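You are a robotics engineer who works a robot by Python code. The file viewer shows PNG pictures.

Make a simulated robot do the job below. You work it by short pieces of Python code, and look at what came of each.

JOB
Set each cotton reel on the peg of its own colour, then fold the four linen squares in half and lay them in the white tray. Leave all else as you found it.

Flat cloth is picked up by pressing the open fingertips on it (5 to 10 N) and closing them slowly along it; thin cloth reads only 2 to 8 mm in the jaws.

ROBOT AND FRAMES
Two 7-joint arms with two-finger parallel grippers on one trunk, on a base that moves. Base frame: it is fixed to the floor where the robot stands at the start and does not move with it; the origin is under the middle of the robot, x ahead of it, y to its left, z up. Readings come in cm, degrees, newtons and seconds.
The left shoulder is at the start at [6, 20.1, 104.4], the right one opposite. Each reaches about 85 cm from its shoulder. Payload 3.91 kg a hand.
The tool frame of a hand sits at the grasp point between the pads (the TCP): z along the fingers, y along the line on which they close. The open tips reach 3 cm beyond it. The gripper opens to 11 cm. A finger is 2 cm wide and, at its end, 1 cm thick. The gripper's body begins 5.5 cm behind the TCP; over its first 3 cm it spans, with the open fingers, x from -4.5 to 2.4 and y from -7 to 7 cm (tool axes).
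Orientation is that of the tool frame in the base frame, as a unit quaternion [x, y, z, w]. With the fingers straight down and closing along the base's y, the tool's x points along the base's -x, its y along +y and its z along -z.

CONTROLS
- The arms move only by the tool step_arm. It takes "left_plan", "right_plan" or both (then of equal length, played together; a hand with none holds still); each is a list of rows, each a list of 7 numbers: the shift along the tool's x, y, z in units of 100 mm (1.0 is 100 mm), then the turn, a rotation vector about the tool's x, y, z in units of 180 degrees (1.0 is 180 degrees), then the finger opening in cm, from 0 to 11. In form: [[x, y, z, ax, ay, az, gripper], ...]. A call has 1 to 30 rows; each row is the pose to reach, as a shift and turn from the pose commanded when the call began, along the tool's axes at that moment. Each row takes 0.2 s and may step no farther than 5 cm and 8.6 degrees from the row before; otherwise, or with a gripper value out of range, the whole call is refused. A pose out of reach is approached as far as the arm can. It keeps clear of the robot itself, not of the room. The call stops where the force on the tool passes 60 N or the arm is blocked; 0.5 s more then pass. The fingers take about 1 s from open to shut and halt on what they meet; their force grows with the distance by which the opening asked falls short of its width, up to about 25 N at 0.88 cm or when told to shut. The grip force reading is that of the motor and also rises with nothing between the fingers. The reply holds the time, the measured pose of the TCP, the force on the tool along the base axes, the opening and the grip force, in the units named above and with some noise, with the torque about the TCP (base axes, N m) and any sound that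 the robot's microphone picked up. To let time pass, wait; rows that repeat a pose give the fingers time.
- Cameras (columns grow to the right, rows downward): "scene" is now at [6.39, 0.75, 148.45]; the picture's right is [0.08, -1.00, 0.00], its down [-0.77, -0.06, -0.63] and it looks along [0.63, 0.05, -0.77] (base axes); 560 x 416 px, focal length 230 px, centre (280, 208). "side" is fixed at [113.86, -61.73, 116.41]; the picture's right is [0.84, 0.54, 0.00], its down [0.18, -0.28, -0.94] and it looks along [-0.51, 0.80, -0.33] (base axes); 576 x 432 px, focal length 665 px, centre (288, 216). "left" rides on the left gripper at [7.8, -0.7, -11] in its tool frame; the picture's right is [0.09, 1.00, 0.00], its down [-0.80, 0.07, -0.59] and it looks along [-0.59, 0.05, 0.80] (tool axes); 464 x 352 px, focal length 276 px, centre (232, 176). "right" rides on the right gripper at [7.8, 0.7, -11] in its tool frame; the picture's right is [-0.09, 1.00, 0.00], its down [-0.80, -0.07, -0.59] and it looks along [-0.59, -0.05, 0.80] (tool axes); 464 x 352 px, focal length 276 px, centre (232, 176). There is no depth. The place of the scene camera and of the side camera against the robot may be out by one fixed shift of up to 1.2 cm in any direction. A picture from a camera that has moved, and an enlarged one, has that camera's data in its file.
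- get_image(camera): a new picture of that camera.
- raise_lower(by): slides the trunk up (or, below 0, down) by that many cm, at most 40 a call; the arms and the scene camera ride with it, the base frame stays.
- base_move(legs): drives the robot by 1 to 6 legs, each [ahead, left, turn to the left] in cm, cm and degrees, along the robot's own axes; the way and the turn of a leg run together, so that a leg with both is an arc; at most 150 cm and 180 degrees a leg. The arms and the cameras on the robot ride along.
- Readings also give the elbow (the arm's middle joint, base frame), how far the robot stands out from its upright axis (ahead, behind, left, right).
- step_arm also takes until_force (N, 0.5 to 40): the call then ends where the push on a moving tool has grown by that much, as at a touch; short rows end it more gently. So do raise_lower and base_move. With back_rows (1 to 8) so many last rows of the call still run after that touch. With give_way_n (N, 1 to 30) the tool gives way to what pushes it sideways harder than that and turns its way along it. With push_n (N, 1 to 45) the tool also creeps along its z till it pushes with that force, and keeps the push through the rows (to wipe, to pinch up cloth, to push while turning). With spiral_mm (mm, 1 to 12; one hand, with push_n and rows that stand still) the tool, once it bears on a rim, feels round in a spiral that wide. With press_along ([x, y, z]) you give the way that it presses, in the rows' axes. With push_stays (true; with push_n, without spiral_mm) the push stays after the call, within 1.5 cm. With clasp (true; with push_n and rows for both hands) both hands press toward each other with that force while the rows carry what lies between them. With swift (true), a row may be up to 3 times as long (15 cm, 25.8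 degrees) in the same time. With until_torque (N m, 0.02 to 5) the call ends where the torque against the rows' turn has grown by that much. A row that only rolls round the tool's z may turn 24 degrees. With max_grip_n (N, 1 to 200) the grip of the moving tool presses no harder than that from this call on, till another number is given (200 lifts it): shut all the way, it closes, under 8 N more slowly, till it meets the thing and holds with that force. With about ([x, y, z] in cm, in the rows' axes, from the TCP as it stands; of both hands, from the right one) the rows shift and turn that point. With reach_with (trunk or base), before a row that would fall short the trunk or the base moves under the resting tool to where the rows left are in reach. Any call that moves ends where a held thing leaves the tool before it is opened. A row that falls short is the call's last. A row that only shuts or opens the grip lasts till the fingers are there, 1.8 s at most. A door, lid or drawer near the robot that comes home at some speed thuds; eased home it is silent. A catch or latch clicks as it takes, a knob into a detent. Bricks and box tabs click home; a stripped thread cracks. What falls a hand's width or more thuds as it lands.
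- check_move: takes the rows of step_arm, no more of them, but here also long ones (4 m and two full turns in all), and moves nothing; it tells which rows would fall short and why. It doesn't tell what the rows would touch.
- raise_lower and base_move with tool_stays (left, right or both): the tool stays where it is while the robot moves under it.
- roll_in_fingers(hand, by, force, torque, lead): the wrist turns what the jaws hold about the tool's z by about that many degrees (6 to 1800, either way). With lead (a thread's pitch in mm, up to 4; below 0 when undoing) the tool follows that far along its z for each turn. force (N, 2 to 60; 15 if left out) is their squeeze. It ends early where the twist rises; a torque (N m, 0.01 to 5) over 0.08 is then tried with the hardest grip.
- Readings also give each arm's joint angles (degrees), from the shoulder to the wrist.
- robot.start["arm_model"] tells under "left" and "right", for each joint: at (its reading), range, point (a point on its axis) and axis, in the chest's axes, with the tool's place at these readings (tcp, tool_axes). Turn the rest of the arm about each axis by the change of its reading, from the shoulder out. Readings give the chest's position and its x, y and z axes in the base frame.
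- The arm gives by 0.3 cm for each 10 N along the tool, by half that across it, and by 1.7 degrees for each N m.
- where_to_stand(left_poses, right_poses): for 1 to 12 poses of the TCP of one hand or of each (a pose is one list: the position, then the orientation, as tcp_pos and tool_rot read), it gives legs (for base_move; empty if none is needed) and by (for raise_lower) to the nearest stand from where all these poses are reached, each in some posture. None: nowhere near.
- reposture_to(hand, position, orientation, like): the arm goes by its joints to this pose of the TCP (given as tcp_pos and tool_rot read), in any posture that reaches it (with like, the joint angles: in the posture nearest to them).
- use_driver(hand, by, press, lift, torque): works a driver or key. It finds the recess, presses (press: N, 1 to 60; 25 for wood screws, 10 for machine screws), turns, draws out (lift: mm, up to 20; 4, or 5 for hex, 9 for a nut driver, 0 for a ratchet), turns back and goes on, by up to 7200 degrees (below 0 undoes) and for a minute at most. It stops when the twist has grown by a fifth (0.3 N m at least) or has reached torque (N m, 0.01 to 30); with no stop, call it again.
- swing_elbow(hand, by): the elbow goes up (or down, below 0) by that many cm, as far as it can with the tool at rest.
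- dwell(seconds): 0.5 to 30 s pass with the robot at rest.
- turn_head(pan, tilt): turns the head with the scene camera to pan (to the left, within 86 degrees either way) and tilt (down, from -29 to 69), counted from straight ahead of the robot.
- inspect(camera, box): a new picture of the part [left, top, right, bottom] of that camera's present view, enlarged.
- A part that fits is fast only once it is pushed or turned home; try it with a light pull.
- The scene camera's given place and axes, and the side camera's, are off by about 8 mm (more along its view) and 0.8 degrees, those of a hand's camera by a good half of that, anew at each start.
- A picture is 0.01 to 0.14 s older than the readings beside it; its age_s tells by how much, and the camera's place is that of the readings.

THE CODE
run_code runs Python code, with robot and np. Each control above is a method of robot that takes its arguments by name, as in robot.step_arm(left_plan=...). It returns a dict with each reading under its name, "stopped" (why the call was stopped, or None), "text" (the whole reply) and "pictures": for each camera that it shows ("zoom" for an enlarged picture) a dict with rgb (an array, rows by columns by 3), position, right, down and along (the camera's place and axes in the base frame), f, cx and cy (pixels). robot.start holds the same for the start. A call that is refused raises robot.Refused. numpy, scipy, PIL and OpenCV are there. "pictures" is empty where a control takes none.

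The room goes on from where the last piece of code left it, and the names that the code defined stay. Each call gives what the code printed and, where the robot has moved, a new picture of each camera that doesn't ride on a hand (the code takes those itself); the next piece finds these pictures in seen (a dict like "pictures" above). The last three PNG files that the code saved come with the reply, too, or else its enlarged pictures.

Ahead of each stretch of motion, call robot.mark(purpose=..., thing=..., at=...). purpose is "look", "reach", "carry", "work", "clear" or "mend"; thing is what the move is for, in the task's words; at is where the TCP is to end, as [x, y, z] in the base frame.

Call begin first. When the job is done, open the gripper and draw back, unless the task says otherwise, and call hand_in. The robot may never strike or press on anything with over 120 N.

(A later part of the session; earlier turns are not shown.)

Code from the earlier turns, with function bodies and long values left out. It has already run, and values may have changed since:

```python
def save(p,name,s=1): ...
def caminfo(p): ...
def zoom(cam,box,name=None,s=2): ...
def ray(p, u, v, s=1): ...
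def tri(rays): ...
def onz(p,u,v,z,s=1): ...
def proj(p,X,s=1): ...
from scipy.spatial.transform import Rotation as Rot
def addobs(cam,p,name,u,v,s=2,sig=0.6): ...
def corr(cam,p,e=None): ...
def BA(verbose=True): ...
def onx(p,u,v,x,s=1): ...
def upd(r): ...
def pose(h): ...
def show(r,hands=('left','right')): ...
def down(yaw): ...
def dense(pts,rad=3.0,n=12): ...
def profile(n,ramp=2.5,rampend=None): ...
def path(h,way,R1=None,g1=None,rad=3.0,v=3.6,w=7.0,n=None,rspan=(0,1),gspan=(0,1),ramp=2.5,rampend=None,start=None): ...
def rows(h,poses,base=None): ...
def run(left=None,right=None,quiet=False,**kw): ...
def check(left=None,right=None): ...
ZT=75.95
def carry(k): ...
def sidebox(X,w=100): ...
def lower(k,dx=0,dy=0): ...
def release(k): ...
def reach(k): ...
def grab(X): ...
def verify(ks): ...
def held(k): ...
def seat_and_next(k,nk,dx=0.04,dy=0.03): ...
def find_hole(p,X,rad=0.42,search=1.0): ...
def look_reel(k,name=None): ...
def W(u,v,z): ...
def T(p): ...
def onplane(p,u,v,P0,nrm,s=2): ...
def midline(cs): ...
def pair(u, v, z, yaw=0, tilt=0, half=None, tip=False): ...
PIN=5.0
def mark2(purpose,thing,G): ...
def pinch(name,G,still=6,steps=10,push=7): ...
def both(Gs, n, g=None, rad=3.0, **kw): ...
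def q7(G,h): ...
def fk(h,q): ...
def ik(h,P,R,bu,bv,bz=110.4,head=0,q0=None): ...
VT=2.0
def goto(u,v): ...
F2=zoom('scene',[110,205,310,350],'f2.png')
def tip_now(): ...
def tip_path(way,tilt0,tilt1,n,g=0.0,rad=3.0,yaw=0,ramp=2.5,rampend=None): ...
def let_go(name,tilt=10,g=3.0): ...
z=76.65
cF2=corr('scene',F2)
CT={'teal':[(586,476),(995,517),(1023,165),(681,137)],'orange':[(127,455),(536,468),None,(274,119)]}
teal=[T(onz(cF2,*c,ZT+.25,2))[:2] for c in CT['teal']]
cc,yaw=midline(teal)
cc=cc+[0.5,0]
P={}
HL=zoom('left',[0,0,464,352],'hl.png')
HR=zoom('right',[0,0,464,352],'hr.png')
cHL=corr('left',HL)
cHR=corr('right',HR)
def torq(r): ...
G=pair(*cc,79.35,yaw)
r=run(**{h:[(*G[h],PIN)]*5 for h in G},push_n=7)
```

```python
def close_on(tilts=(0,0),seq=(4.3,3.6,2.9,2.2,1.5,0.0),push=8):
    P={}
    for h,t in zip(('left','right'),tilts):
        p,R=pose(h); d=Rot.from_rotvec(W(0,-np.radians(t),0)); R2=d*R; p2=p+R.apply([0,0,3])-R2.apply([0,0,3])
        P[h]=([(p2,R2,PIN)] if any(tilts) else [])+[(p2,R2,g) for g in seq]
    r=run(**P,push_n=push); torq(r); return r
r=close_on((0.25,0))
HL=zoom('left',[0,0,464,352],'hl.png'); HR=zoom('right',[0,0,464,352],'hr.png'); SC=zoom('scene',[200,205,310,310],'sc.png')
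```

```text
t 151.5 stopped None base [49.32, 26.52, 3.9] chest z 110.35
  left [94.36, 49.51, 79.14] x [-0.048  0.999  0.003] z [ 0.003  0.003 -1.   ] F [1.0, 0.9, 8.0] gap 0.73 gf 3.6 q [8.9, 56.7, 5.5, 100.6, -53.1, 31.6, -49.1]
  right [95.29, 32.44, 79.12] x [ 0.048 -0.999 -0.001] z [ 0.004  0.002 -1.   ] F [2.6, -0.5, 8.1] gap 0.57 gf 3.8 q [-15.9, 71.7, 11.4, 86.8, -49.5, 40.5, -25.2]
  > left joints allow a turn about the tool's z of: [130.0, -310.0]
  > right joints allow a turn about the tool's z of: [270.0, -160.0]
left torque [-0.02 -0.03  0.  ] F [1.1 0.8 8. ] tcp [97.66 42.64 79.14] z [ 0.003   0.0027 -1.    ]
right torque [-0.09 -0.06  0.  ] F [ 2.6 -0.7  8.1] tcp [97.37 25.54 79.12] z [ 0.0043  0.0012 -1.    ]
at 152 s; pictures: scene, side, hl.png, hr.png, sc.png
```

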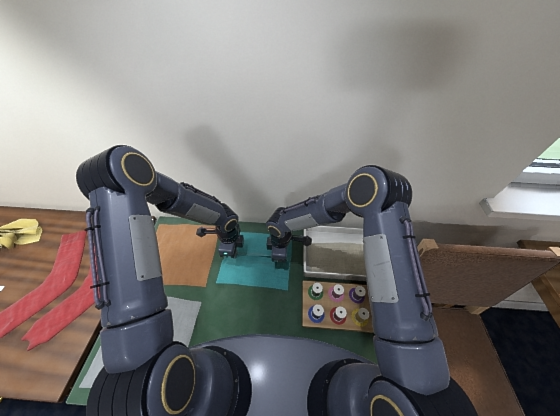

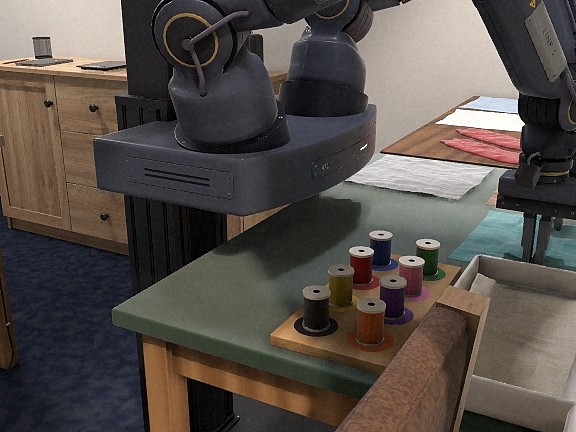

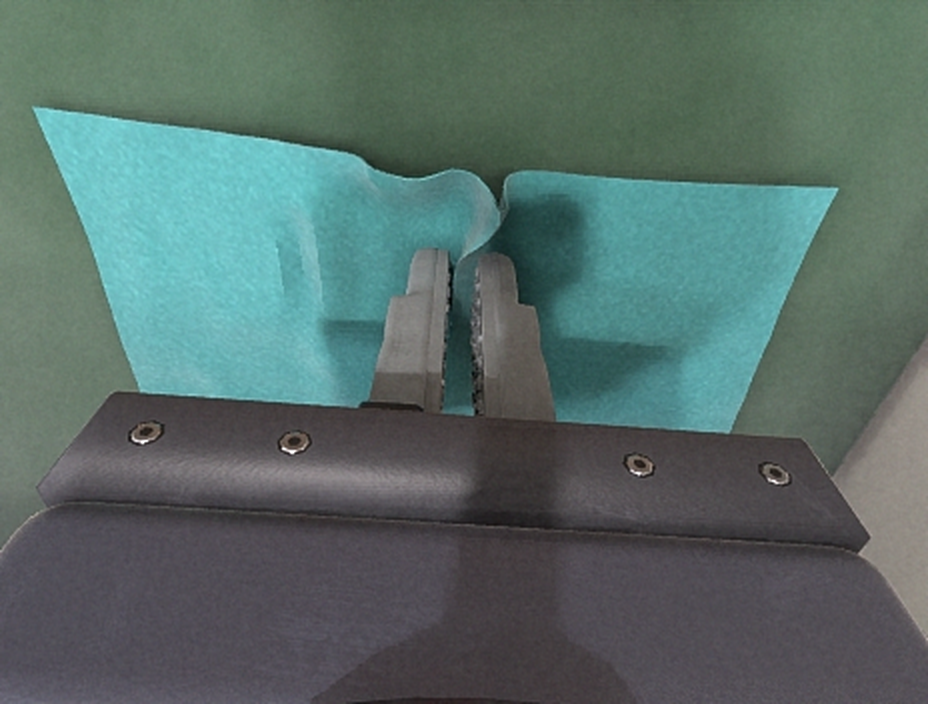

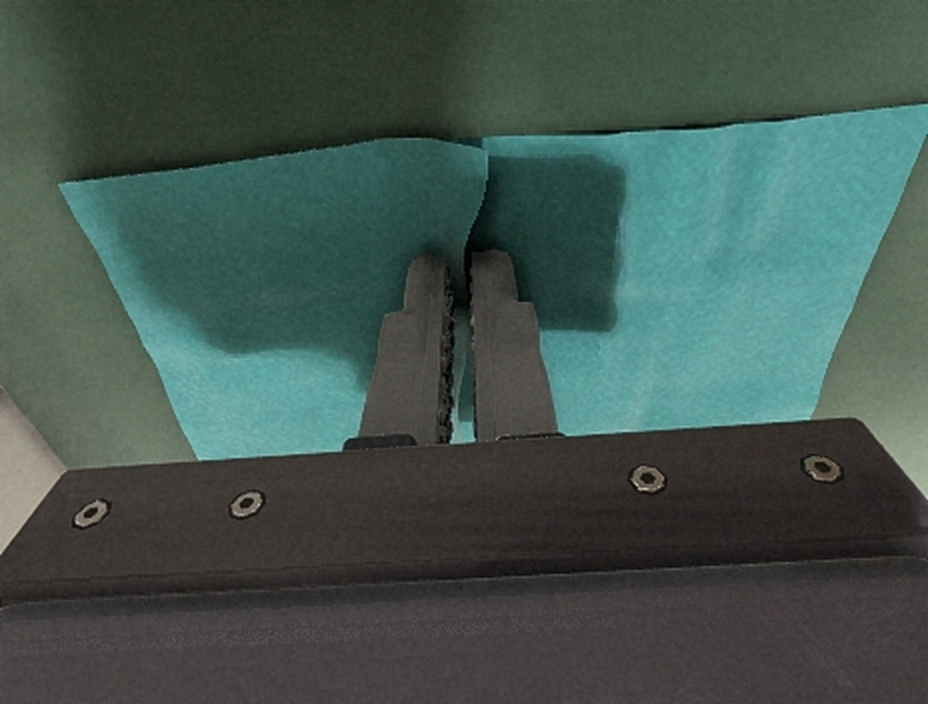

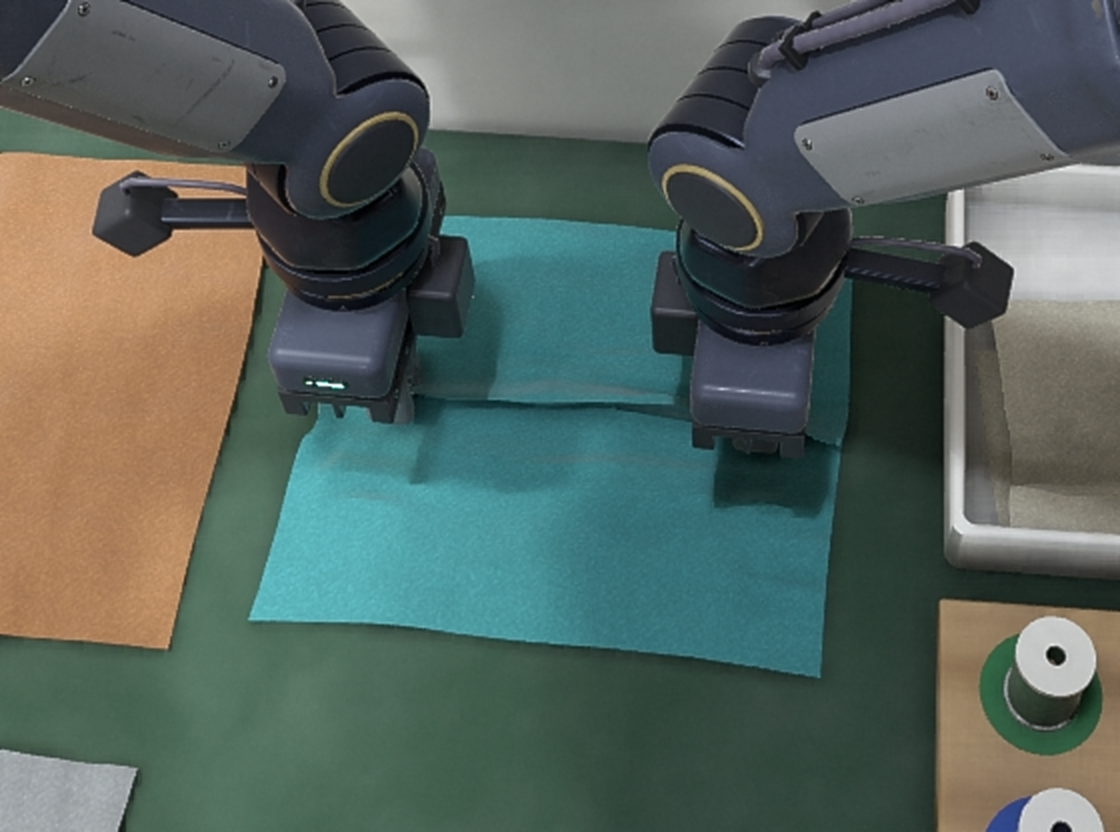

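```python
cHL=corr('left',HL); cHR=corr('right',HR); cSC=corr('scene',SC); z=ZT+.2
print('far-left',T(onz(cHL,838,188,z,2)).round(2),'near-left',T(onz(cHL,32,107,z,2)).round(2),T(onz(cSC,249,620,z,2)).round(2),'far-right',T(onz(cHR,59,184,z,2)).round(2),'near-right',T(onz(cSC,820,678,z,2)).round(2))
print(r['text'])
zoom('left',[160,60,310,215],'hl.png'); zoom('right',[160,55,310,215],'hr.png'); zoom('side',[480,200,576,272],'sd.png');
```

```text
far-left [107.87  46.44  76.15] near-left [86.69 47.12 76.15] [86.37 46.94 76.15] far-right [107.29  21.46  76.15] near-right [85.78 21.97 76.15]
time: 151.5
left_tcp_pos: [94.36, 49.51, 79.14]
left_tool_rot: [0.69, 0.724, 0.002, 0.0]
left_ft_force: [1.0, 0.9, 8.0]
left_mean force: [0.86, 0.72, 7.9]
left_ft_torque: [-0.02, -0.03, 0.0]
left_finger_gap: 0.73
left_grasp_force: 3.6
left_joint angles: [8.9, 56.7, 5.5, 100.6, -53.1, 31.6, -49.1]
left_elbow: [81.1, 59.3, 126.3]
right_tcp_pos: [95.29, 32.44, 79.12]
right_tool_rot: [0.724, -0.69, 0.001, -0.002]
right_ft_force: [2.6, -0.5, 8.1]
right_mean force: [1.93, 0.1, 7.88]
right_ft_torque: [-0.09, -0.07, 0.0]
right_finger_gap: 0.57
right_grasp_force: 3.8
right_joint angles: [-15.9, 71.7, 11.4, 86.8, -49.5, 40.5, -25.2]
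right_elbow: [87.1, 13.5, 123.4]
left joints allow a turn about the tool's z of: [130.0, -310.0]
right joints allow a turn about the tool's z of: [270.0, -160.0]
trunk travel left (down, up): [-54.8, 4.2]
robot x, y, heading: [49.32, 26.52, 3.9]
stands out: [52.0, 29.0, 38.0, 29.0]
chest position: [49.53, 26.6, 110.35]
chest axes: [[0.9978, 0.067, -0.0021], [-0.067, 0.9978, -0.0005], [0.002, 0.0006, 1.0]]
head pan, tilt: [4.5, 50.6]
at 152 s; pictures: hl.png, hr.png, sd.png
```

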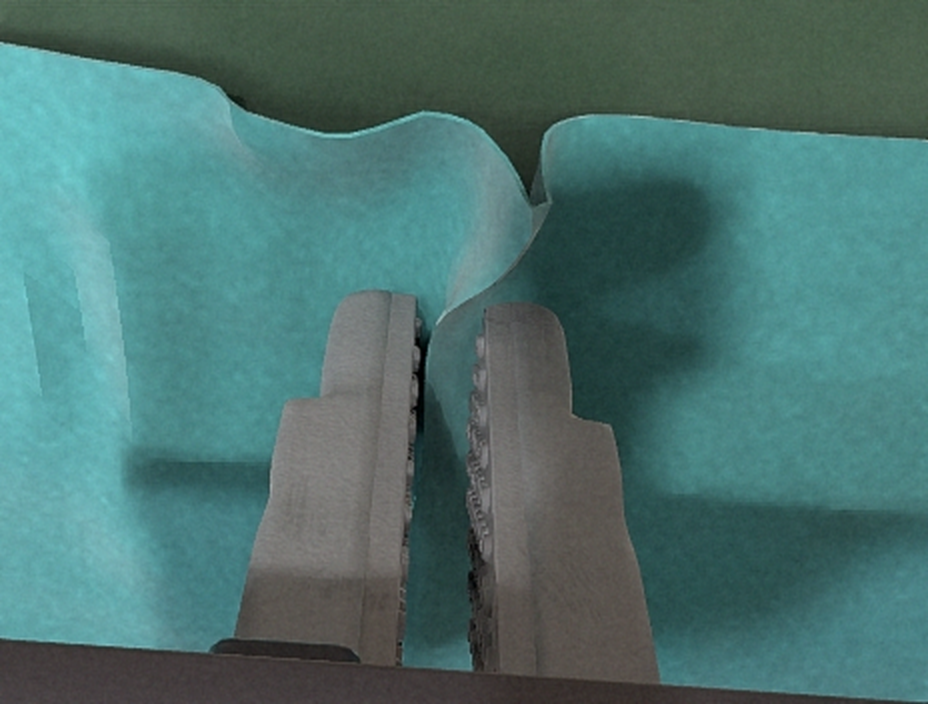

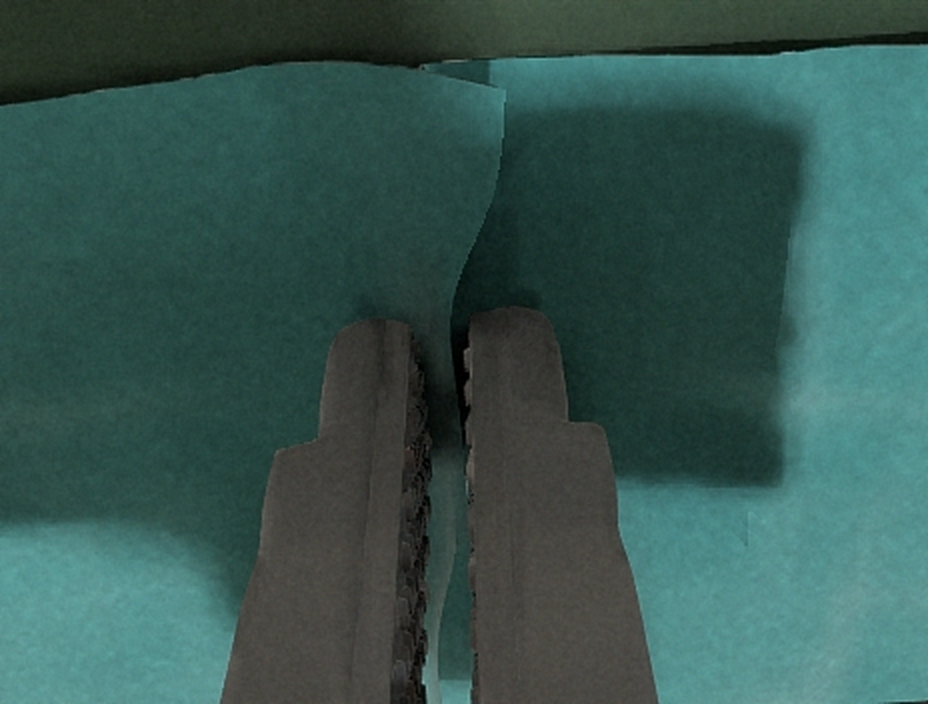

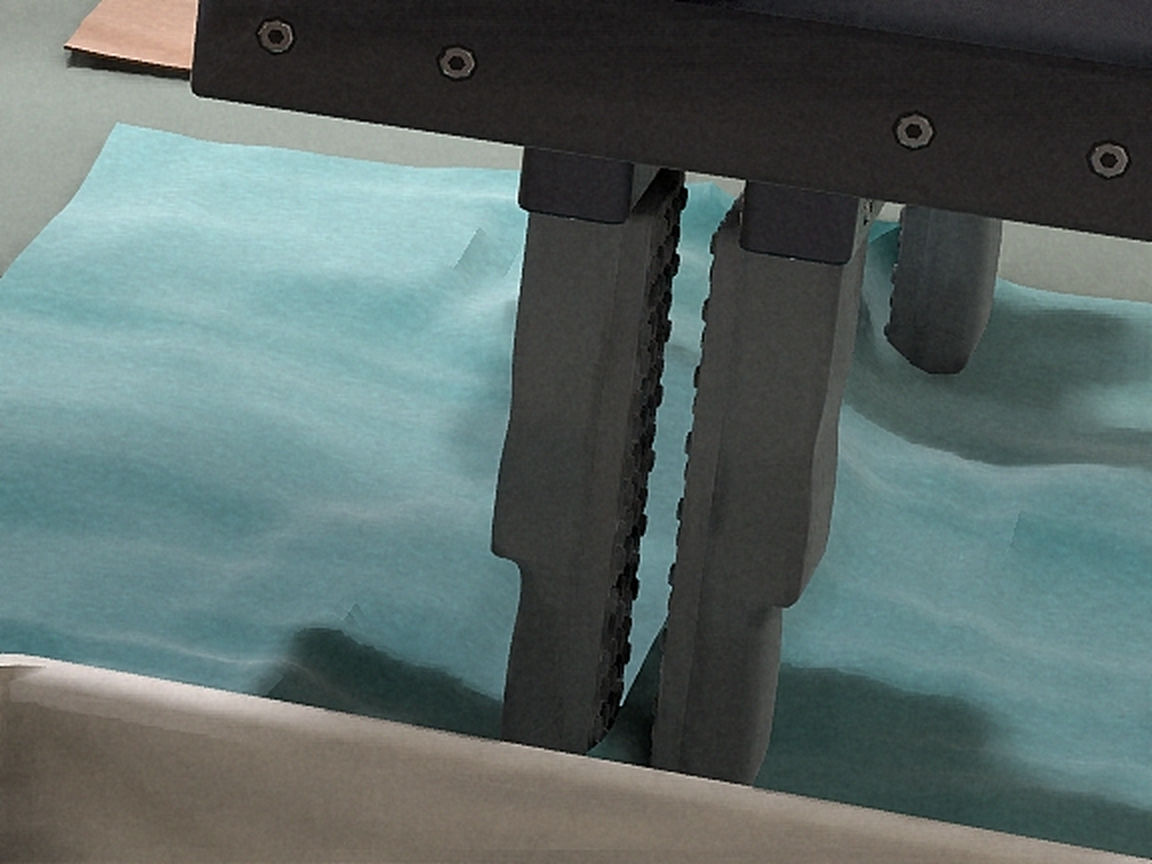

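```python
def shut():
    r=run(**{h:[(*pose(h),0.35),(*pose(h),0.0)] for h in('left','right')}); return r
r=shut()
zoom('left',[160,60,310,215],'hl.png'); zoom('right',[160,55,310,215],'hr.png');
```

```text
t 152.7 stopped stopped in row 1 (left hand): the held thing left the tool; the commanded pose is now the measured one base [49.32, 26.52, 3.9] chest z 110.35
  left [94.29, 49.53, 79.19] x [-0.048  0.999  0.001] z [ 0.004  0.002 -1.   ] F [-0.5, 0.5, 0.2] gap 0.48 gf 0.1 q [8.9, 56.4, 5.5, 100.9, -53.2, 31.3, -49.1]
  right [95.31, 32.46, 79.13] x [ 0.048 -0.999  0.   ] z [ 0.003  0.    -1.   ] F [0.3, 0.5, 2.1] gap 0.33 gf 0.0 q [-16.0, 71.7, 11.4, 86.7, -49.4, 40.7, -25.3]
  > left joints allow a turn about the tool's z of: [130.0, -310.0]
  > right joints allow a turn about the tool's z of: [270.0, -160.0]
  > stopped in row 1 (left hand): the held thing left the tool; the commanded pose is now the measured one
at 153 s; pictures: scene, side, hl.png, hr.png
```

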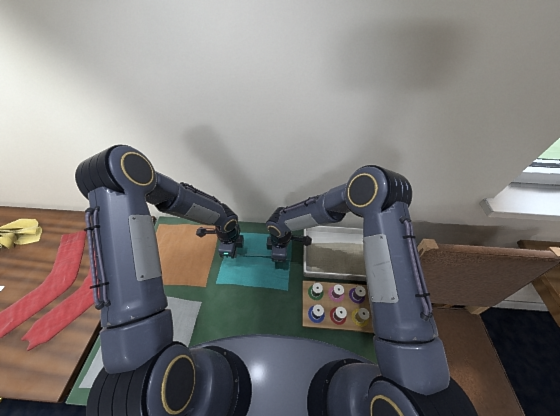

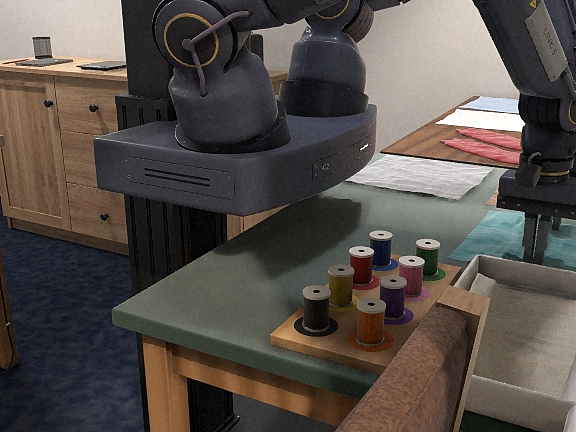

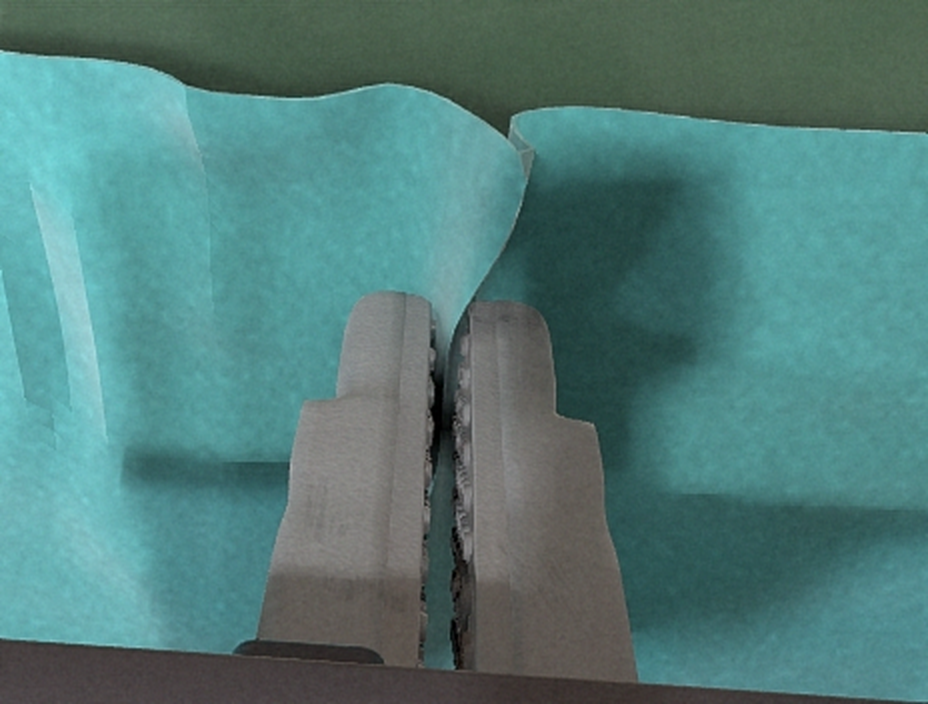

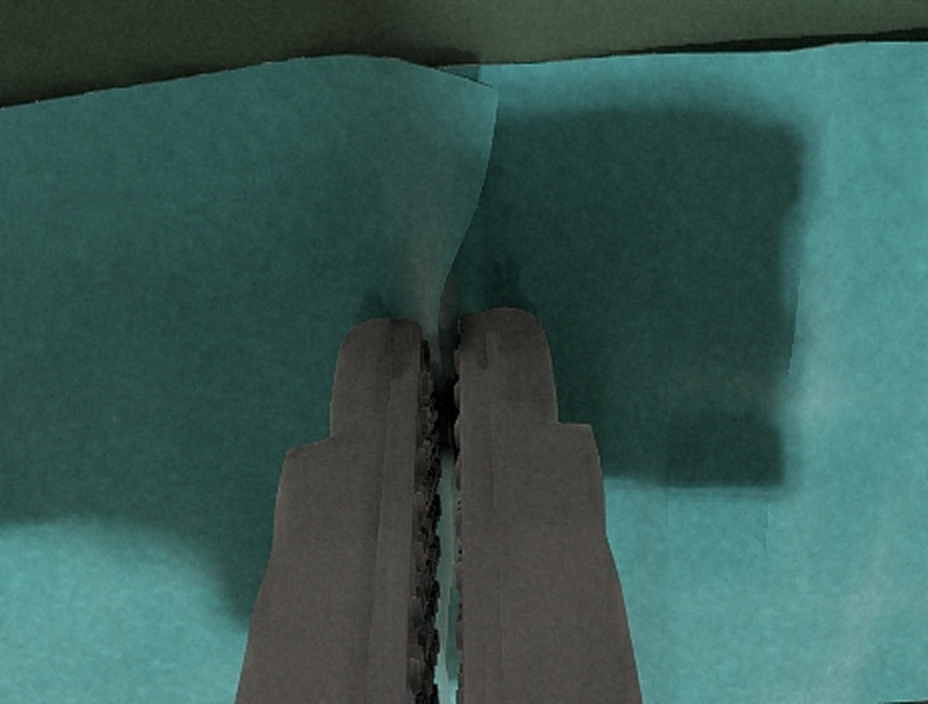

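```python
r=run(**{h:[(*pose(h),0.0)] for h in('left','right')})
zoom('left',[160,60,310,215],'hl.png'); zoom('right',[160,55,310,215],'hr.png');
```

```text
t 153.7 stopped stopped in row 1 (left hand): the held thing left the tool; the commanded pose is now the measured one base [49.32, 26.52, 3.9] chest z 110.34
  left [94.29, 49.47, 79.24] x [-0.045  0.999 -0.   ] z [ 0.006  0.    -1.   ] F [-0.2, 0.4, 0.2] gap 0.21 gf 25.1 q [8.9, 56.4, 5.5, 101.0, -53.1, 31.3, -49.1]
  right [95.3, 32.49, 79.17] x [ 0.048 -0.999  0.001] z [ 0.001 -0.001 -1.   ] F [0.3, -0.1, 0.1] gap 0.21 gf 24.8 q [-16.0, 71.7, 11.5, 86.6, -49.3, 40.9, -25.3]
  > left joints allow a turn about the tool's z of: [130.0, -310.0]
  > right joints allow a turn about the tool's z of: [270.0, -160.0]
  > stopped in row 1 (left hand): the held thing left the tool; the commanded pose is now the measured one
at 154 s; pictures: scene, side, hl.png, hr.png
```

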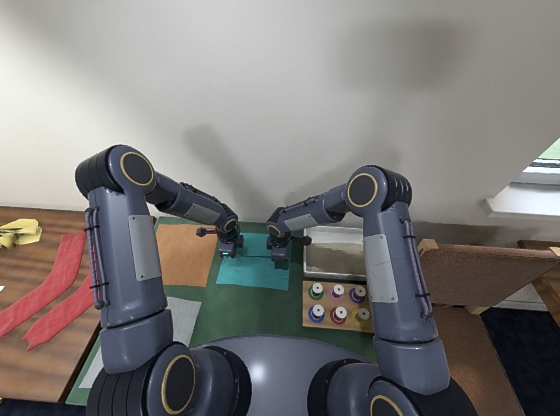

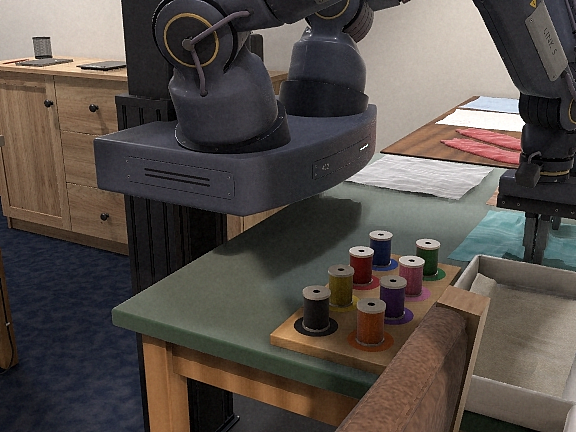

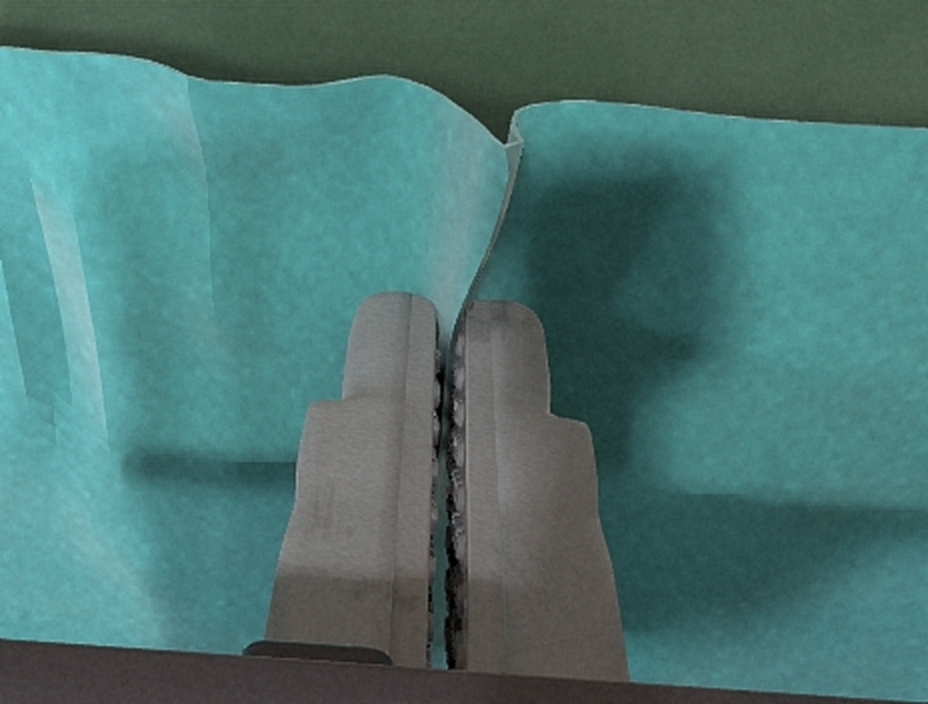

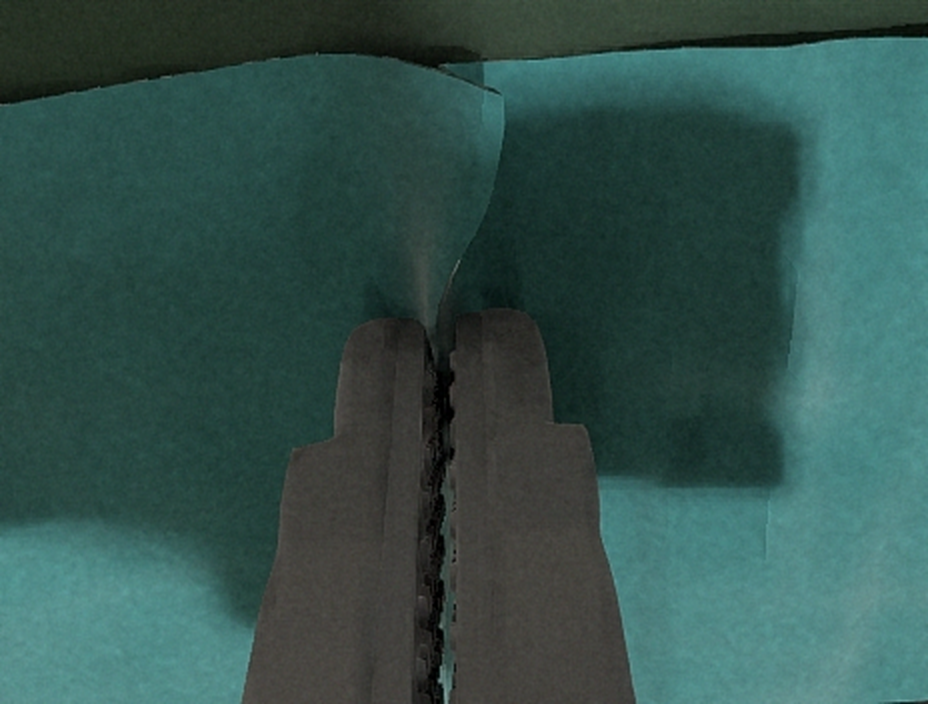

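```python
G=pair(*cc,97.0,yaw); P=both([G],11,g=0.0)
mark2('work','teal linen square',G)
r=run(**P)
HL2=zoom('left',[190,10,290,145],'hl.png'); HR2=zoom('right',[180,10,290,145],'hr.png'); SC=zoom('scene',[195,195,305,277],'sc.png')
```

```text
t 156.2 stopped None base [49.32, 26.52, 3.9] chest z 110.34
  left [94.25, 49.49, 97.01] x [-0.054  0.999 -0.001] z [-0.004 -0.002 -1.   ] F [-0.3, 0.0, 0.0] gap 0.21 gf 24.6 q [9.3, 33.3, 17.6, 102.3, -37.2, 54.2, -60.5]
  right [95.15, 32.38, 97.02] x [ 0.048 -0.999  0.001] z [ 0.001 -0.001 -1.   ] F [0.3, 0.2, 0.3] gap 0.21 gf 25.2 q [-17.6, 51.0, 20.2, 88.7, -38.3, 60.2, -31.9]
  > left joints allow a turn about the tool's z of: [130.0, -310.0]
  > right joints allow a turn about the tool's z of: [270.0, -150.0]
at 157 s; pictures: scene, side, hl.png, hr.png, sc.png
```

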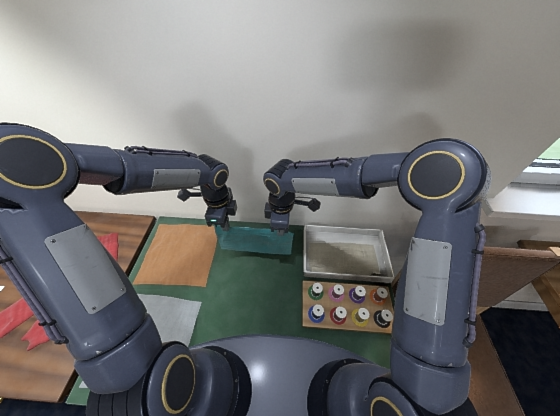

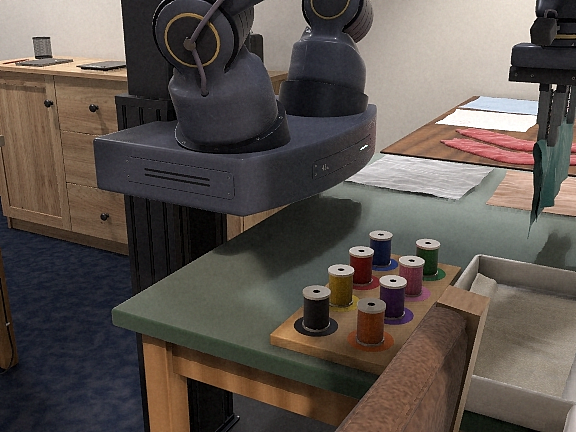

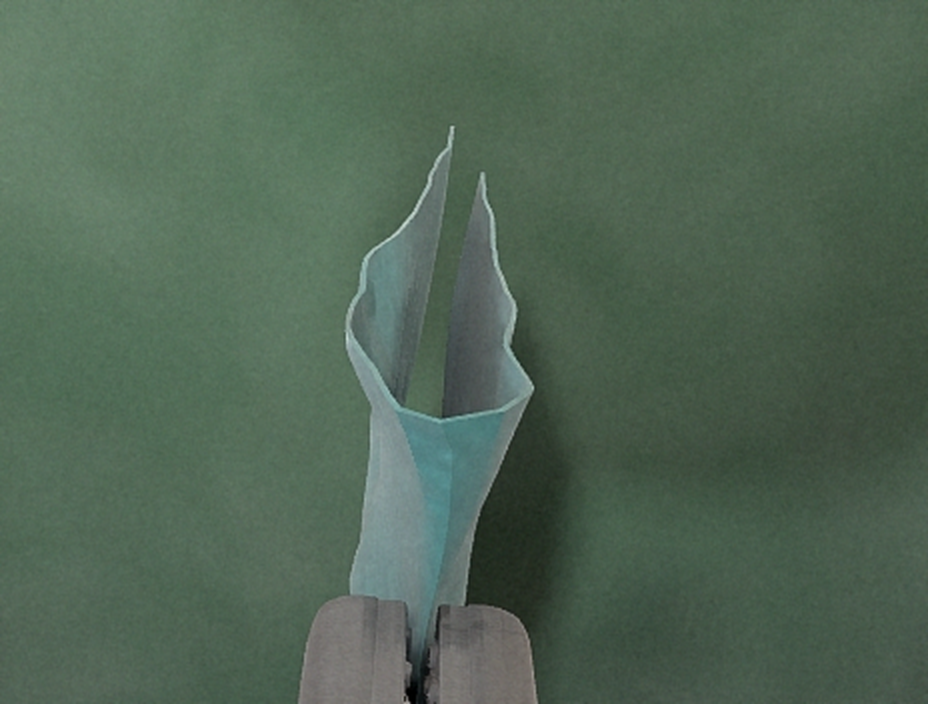

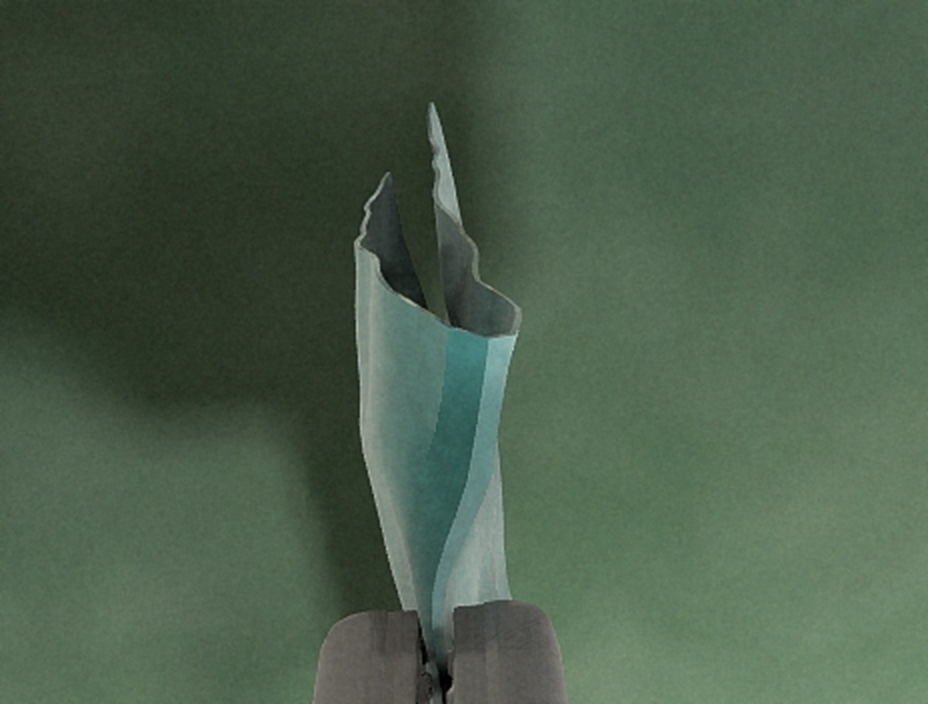

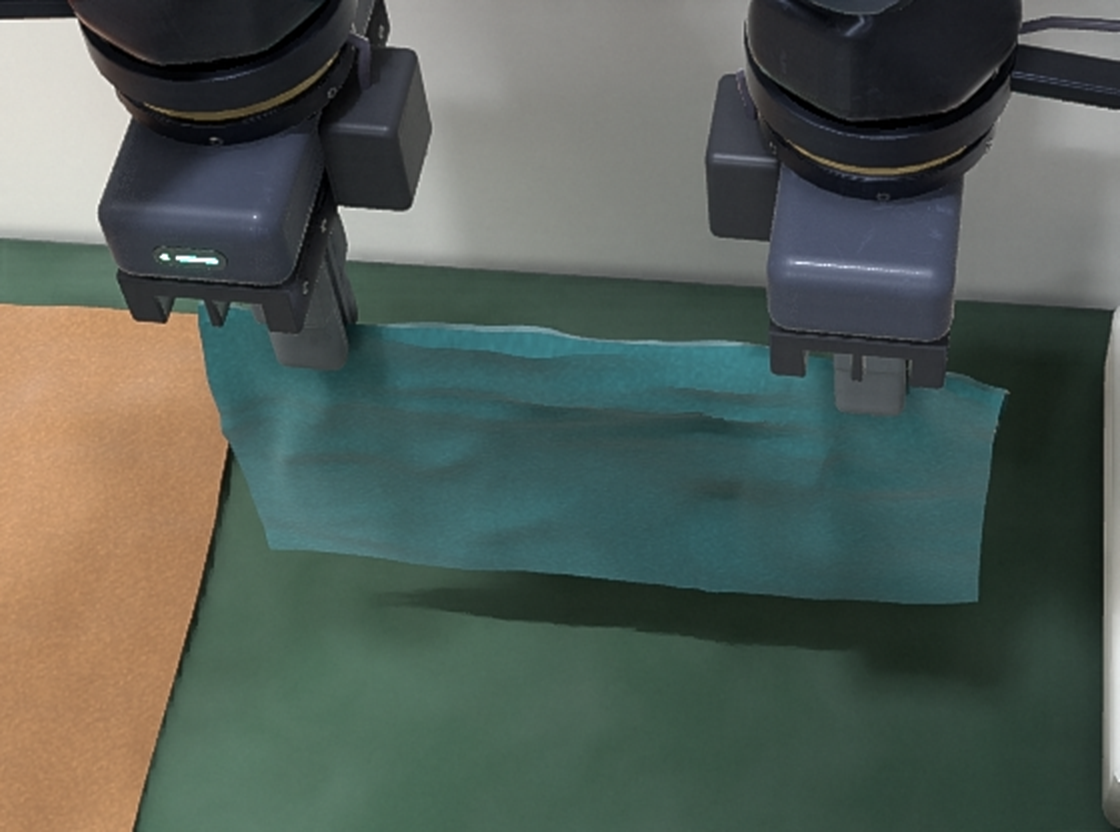

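```python
cHL2=corr('left',HL2); cHR2=corr('right',HR2); cSC=corr('scene',SC)
for nm,rs in [('near-left',[ray(cSC,271,548,2),ray(cHL2,452,126,2)]),('near-right',[ray(cSC,977,601,2),ray(cHR2,432,102,2)])]:
    X,e=tri(rs); print(nm,T(X).round(1),e)
print(tip_now())
SD=zoom('side',[456,120,576,260],'sd.png'); F1=zoom('scene',[296,215,404,295],'f1.png')
```

```text
near-left [97.7 46.6 80.2] [0.26, 0.26]
near-right [97.  21.6 81. ] [0.05, 0.05]
[97.37995692 34.0553766  94.01501799]
at 157 s; pictures: sd.png, f1.png
```

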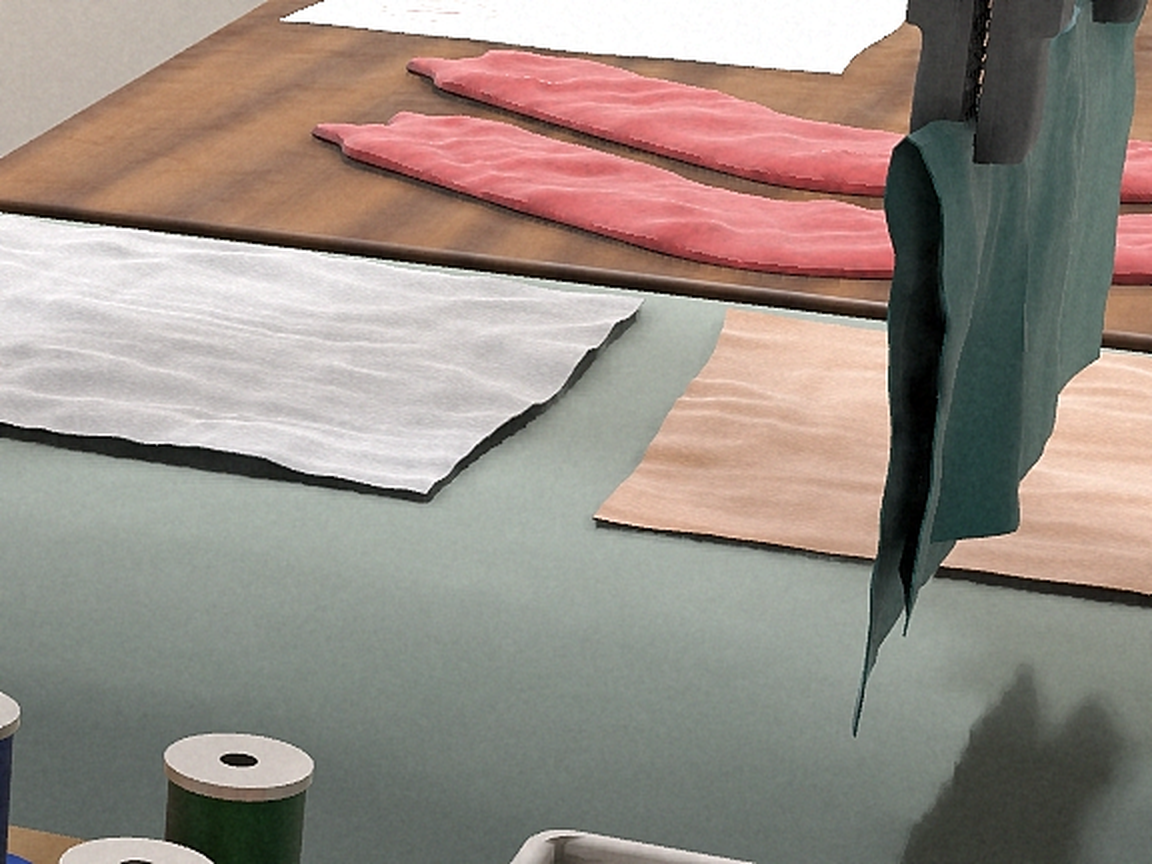

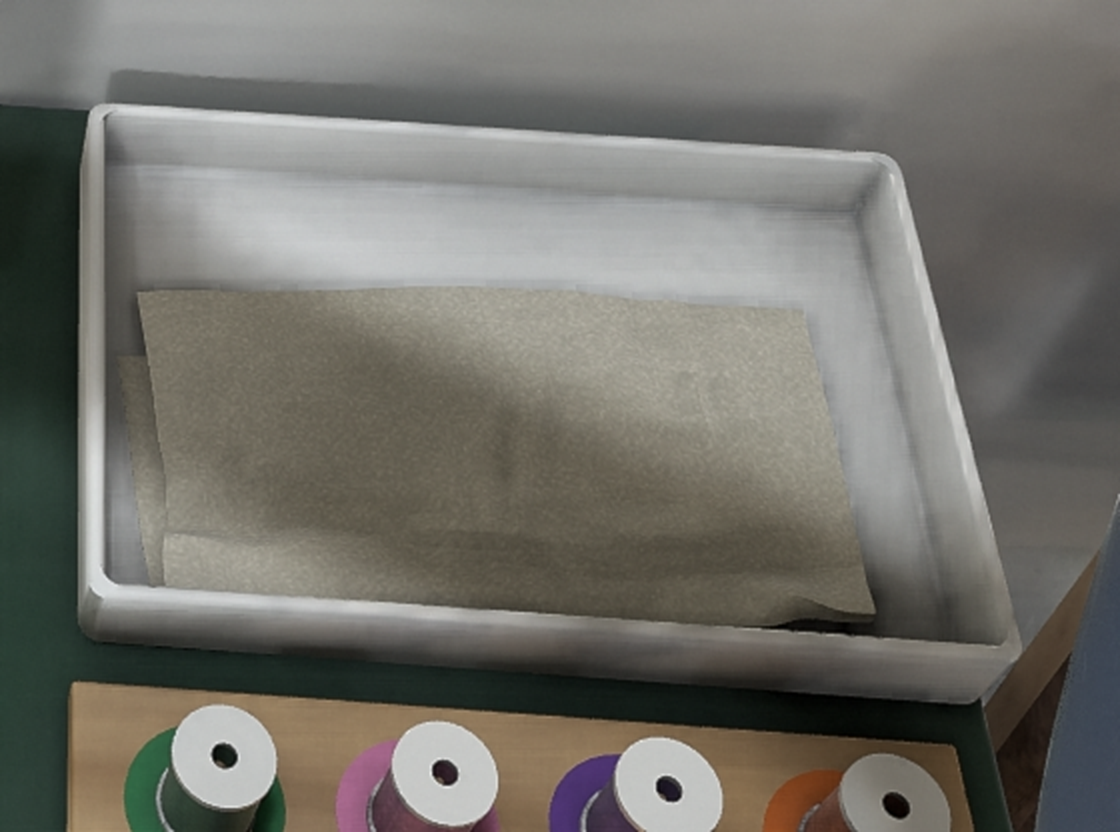

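```python
cSD=corr('side',SD)
for nm,rs in [('near-right',[ray(cSC,977,601,2),ray(cHR2,432,102,2),ray(cSD,855,738,2)]),('far-right',[ray(cHR2,389,173,2),ray(cSD,905,636,2)]),('far-left',[ray(cHL2,482,172,2),ray(cSD,1099,358,2)]),('fold right',[ray(cHR2,490,338,2),ray(cSD,907,136,2)])]:
    X,e=tri(rs); print(nm,T(X).round(1),e)
for z in (80.2,81,82): 
    X=onz(cHL2,452,126,z,2); print(z,T(X).round(1),proj(cSD,X,2).round(0),proj(cSC,X,2).round(0))
```

```text
near-right [96.9 21.6 81.3] [0.06, 0.11, 0.06]
far-right [97.6 22.2 83.7] [0.08, 0.08]
far-left [98.4 46.4 84. ] [0.08, 0.08]
fold right [96.4 21.5 95.1] [0.01, 0.01]
80.2 [97.9 46.4 80.2] [1056.  488.] [283. 539.]
81 [97.9 46.6 81. ] [1060.  459.] [276. 528.]
82 [97.8 46.7 82. ] [1065.  422.] [266. 514.]
at 157 s; pictures: none, as the robot has not moved
```

```python
def over_tray(name,u=107.6,z=94.6,tilt=19,n=15,v=None):
    v=VT if v is None else v
    t=tip_now(); G1=pair(u,v,z,0,tilt,tip=True); Gm=pair(t[0]*.7+u*.3,t[1]*.7+v*.3,max(z,t[2])+1.5,0,tilt*.3,tip=True)
    P=both([Gm,G1],n,g=0.0,rad=8,rampend=5); check(**P)
    mark2('carry',name+' linen square',pair(96.6,v,78,0,10,tip=True))
    r=run(**P); print(tip_now()); return r
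r=over_tray('teal',v=1.8)
HL=zoom('left',[100,0,364,200],'hl.png'); HR=zoom('right',[100,0,364,200],'hr.png'); SC=zoom('scene',[290,190,420,290],'sc.png')
```

```text
every row is in reach
t 160.7 stopped None base [49.32, 26.52, 3.9] chest z 110.34
  left [105.61, 17.89, 97.36] x [-0.072  0.997 -0.001] z [ 0.331  0.023 -0.943] F [0.4, -1.6, -0.5] gap 0.21 gf 24.6 q [-30.3, 63.6, 13.6, 68.1, -50.2, 55.8, -25.3]
  right [107.0, 0.78, 97.34] x [ 0.073 -0.997 -0.001] z [ 0.321  0.024 -0.947] F [0.0, 1.7, 0.3] gap 0.21 gf 24.9 q [21.2, 34.5, 17.7, 93.8, -44.3, 38.3, -70.1]
  > left joints allow a turn about the tool's z of: [150.0, -250.0]
  > right joints allow a turn about the tool's z of: [320.0, -110.0]
[107.68157477   1.7114246   94.51503838]
at 161 s; pictures: scene, side, hl.png, hr.png, sc.png
```

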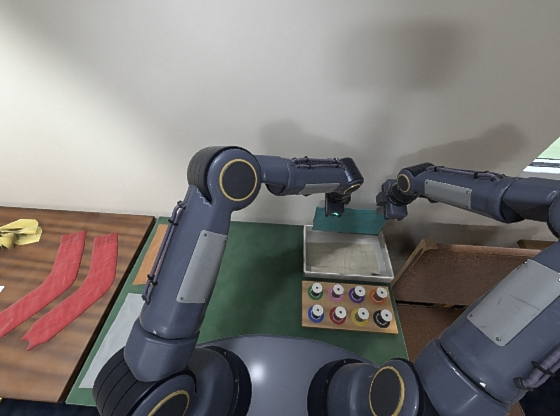

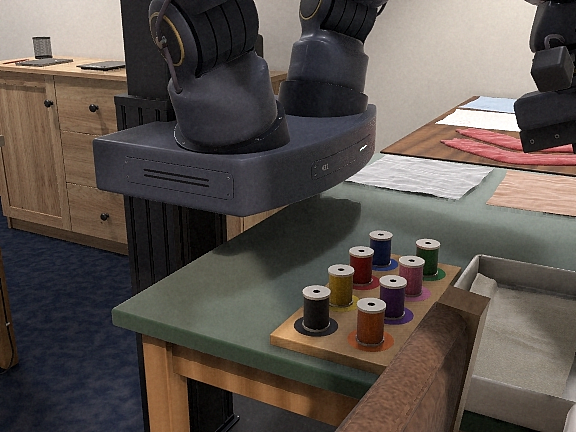

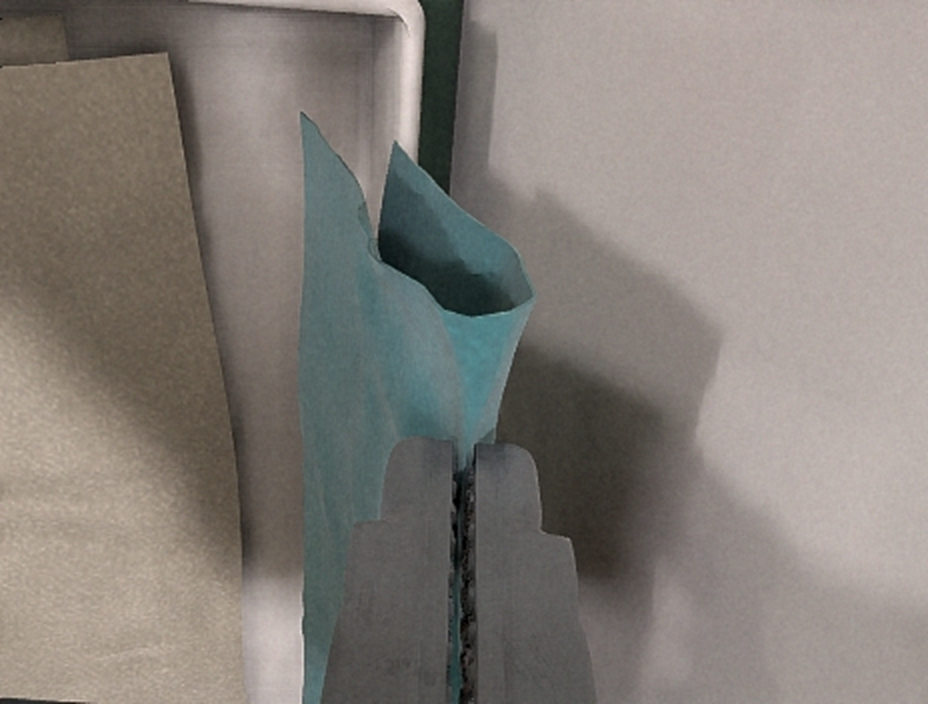

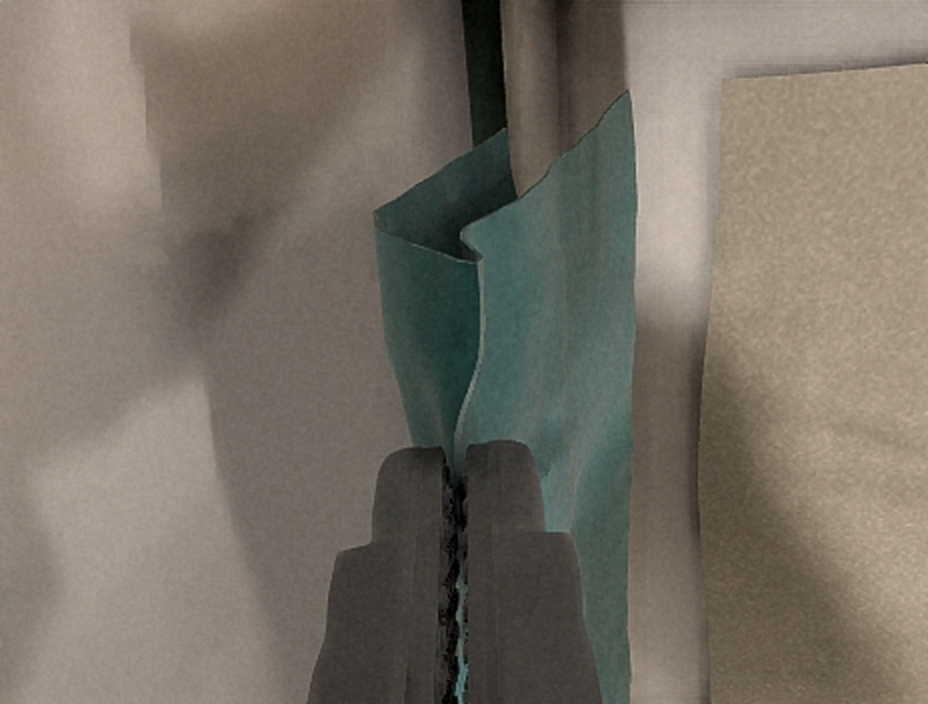

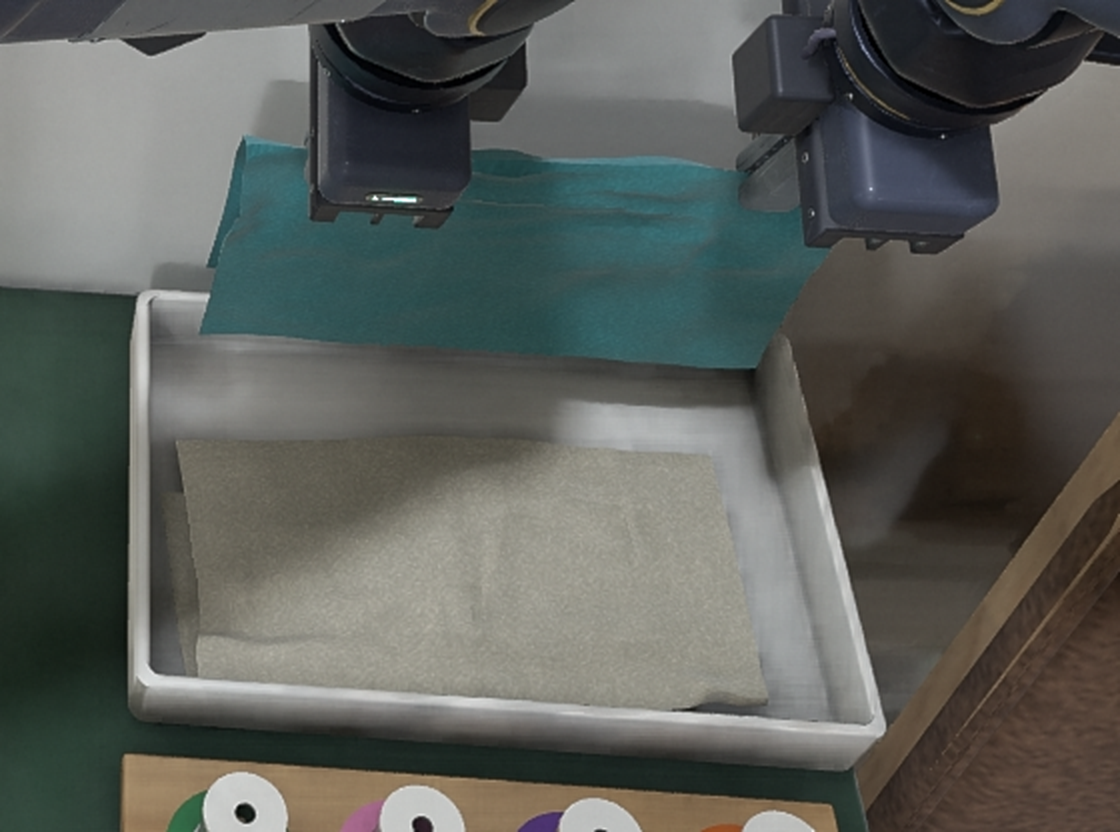

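```python
HALF=8.55
P=tip_path([(106.9,1.8,89.6),(96.2,1.8,78.0)],19,10,17); check(**P)
r=run(**P); print(tip_now())
HL=zoom('left',[0,0,464,352],'hl.png'); HR=zoom('right',[0,0,464,352],'hr.png'); zoom('side',[416,230,576,400],'sd.png');
```

```text
every row is in reach
t 165.4 stopped None base [49.32, 26.52, 3.9] chest z 110.34
  left [94.66, 17.29, 81.01] x [-0.071  0.997 -0.002] z [ 0.176  0.01  -0.984] F [0.1, -2.5, 0.2] gap 0.21 gf 25.0 q [-31.9, 74.3, 8.7, 84.1, -54.8, 38.4, -8.3]
  right [95.9, 0.08, 80.88] x [ 0.074 -0.997 -0.005] z [ 0.177  0.018 -0.984] F [0.1, 2.5, 0.2] gap 0.21 gf 25.0 q [15.9, 46.6, -3.8, 110.2, -61.4, 14.1, -51.5]
  > left joints allow a turn about the tool's z of: [170.0, -260.0]
  > right joints allow a turn about the tool's z of: [340.0, -130.0]
[96.18782894  1.85497886 77.99234075]
at 166 s; pictures: scene, side, hl.png, hr.png, sd.png
```

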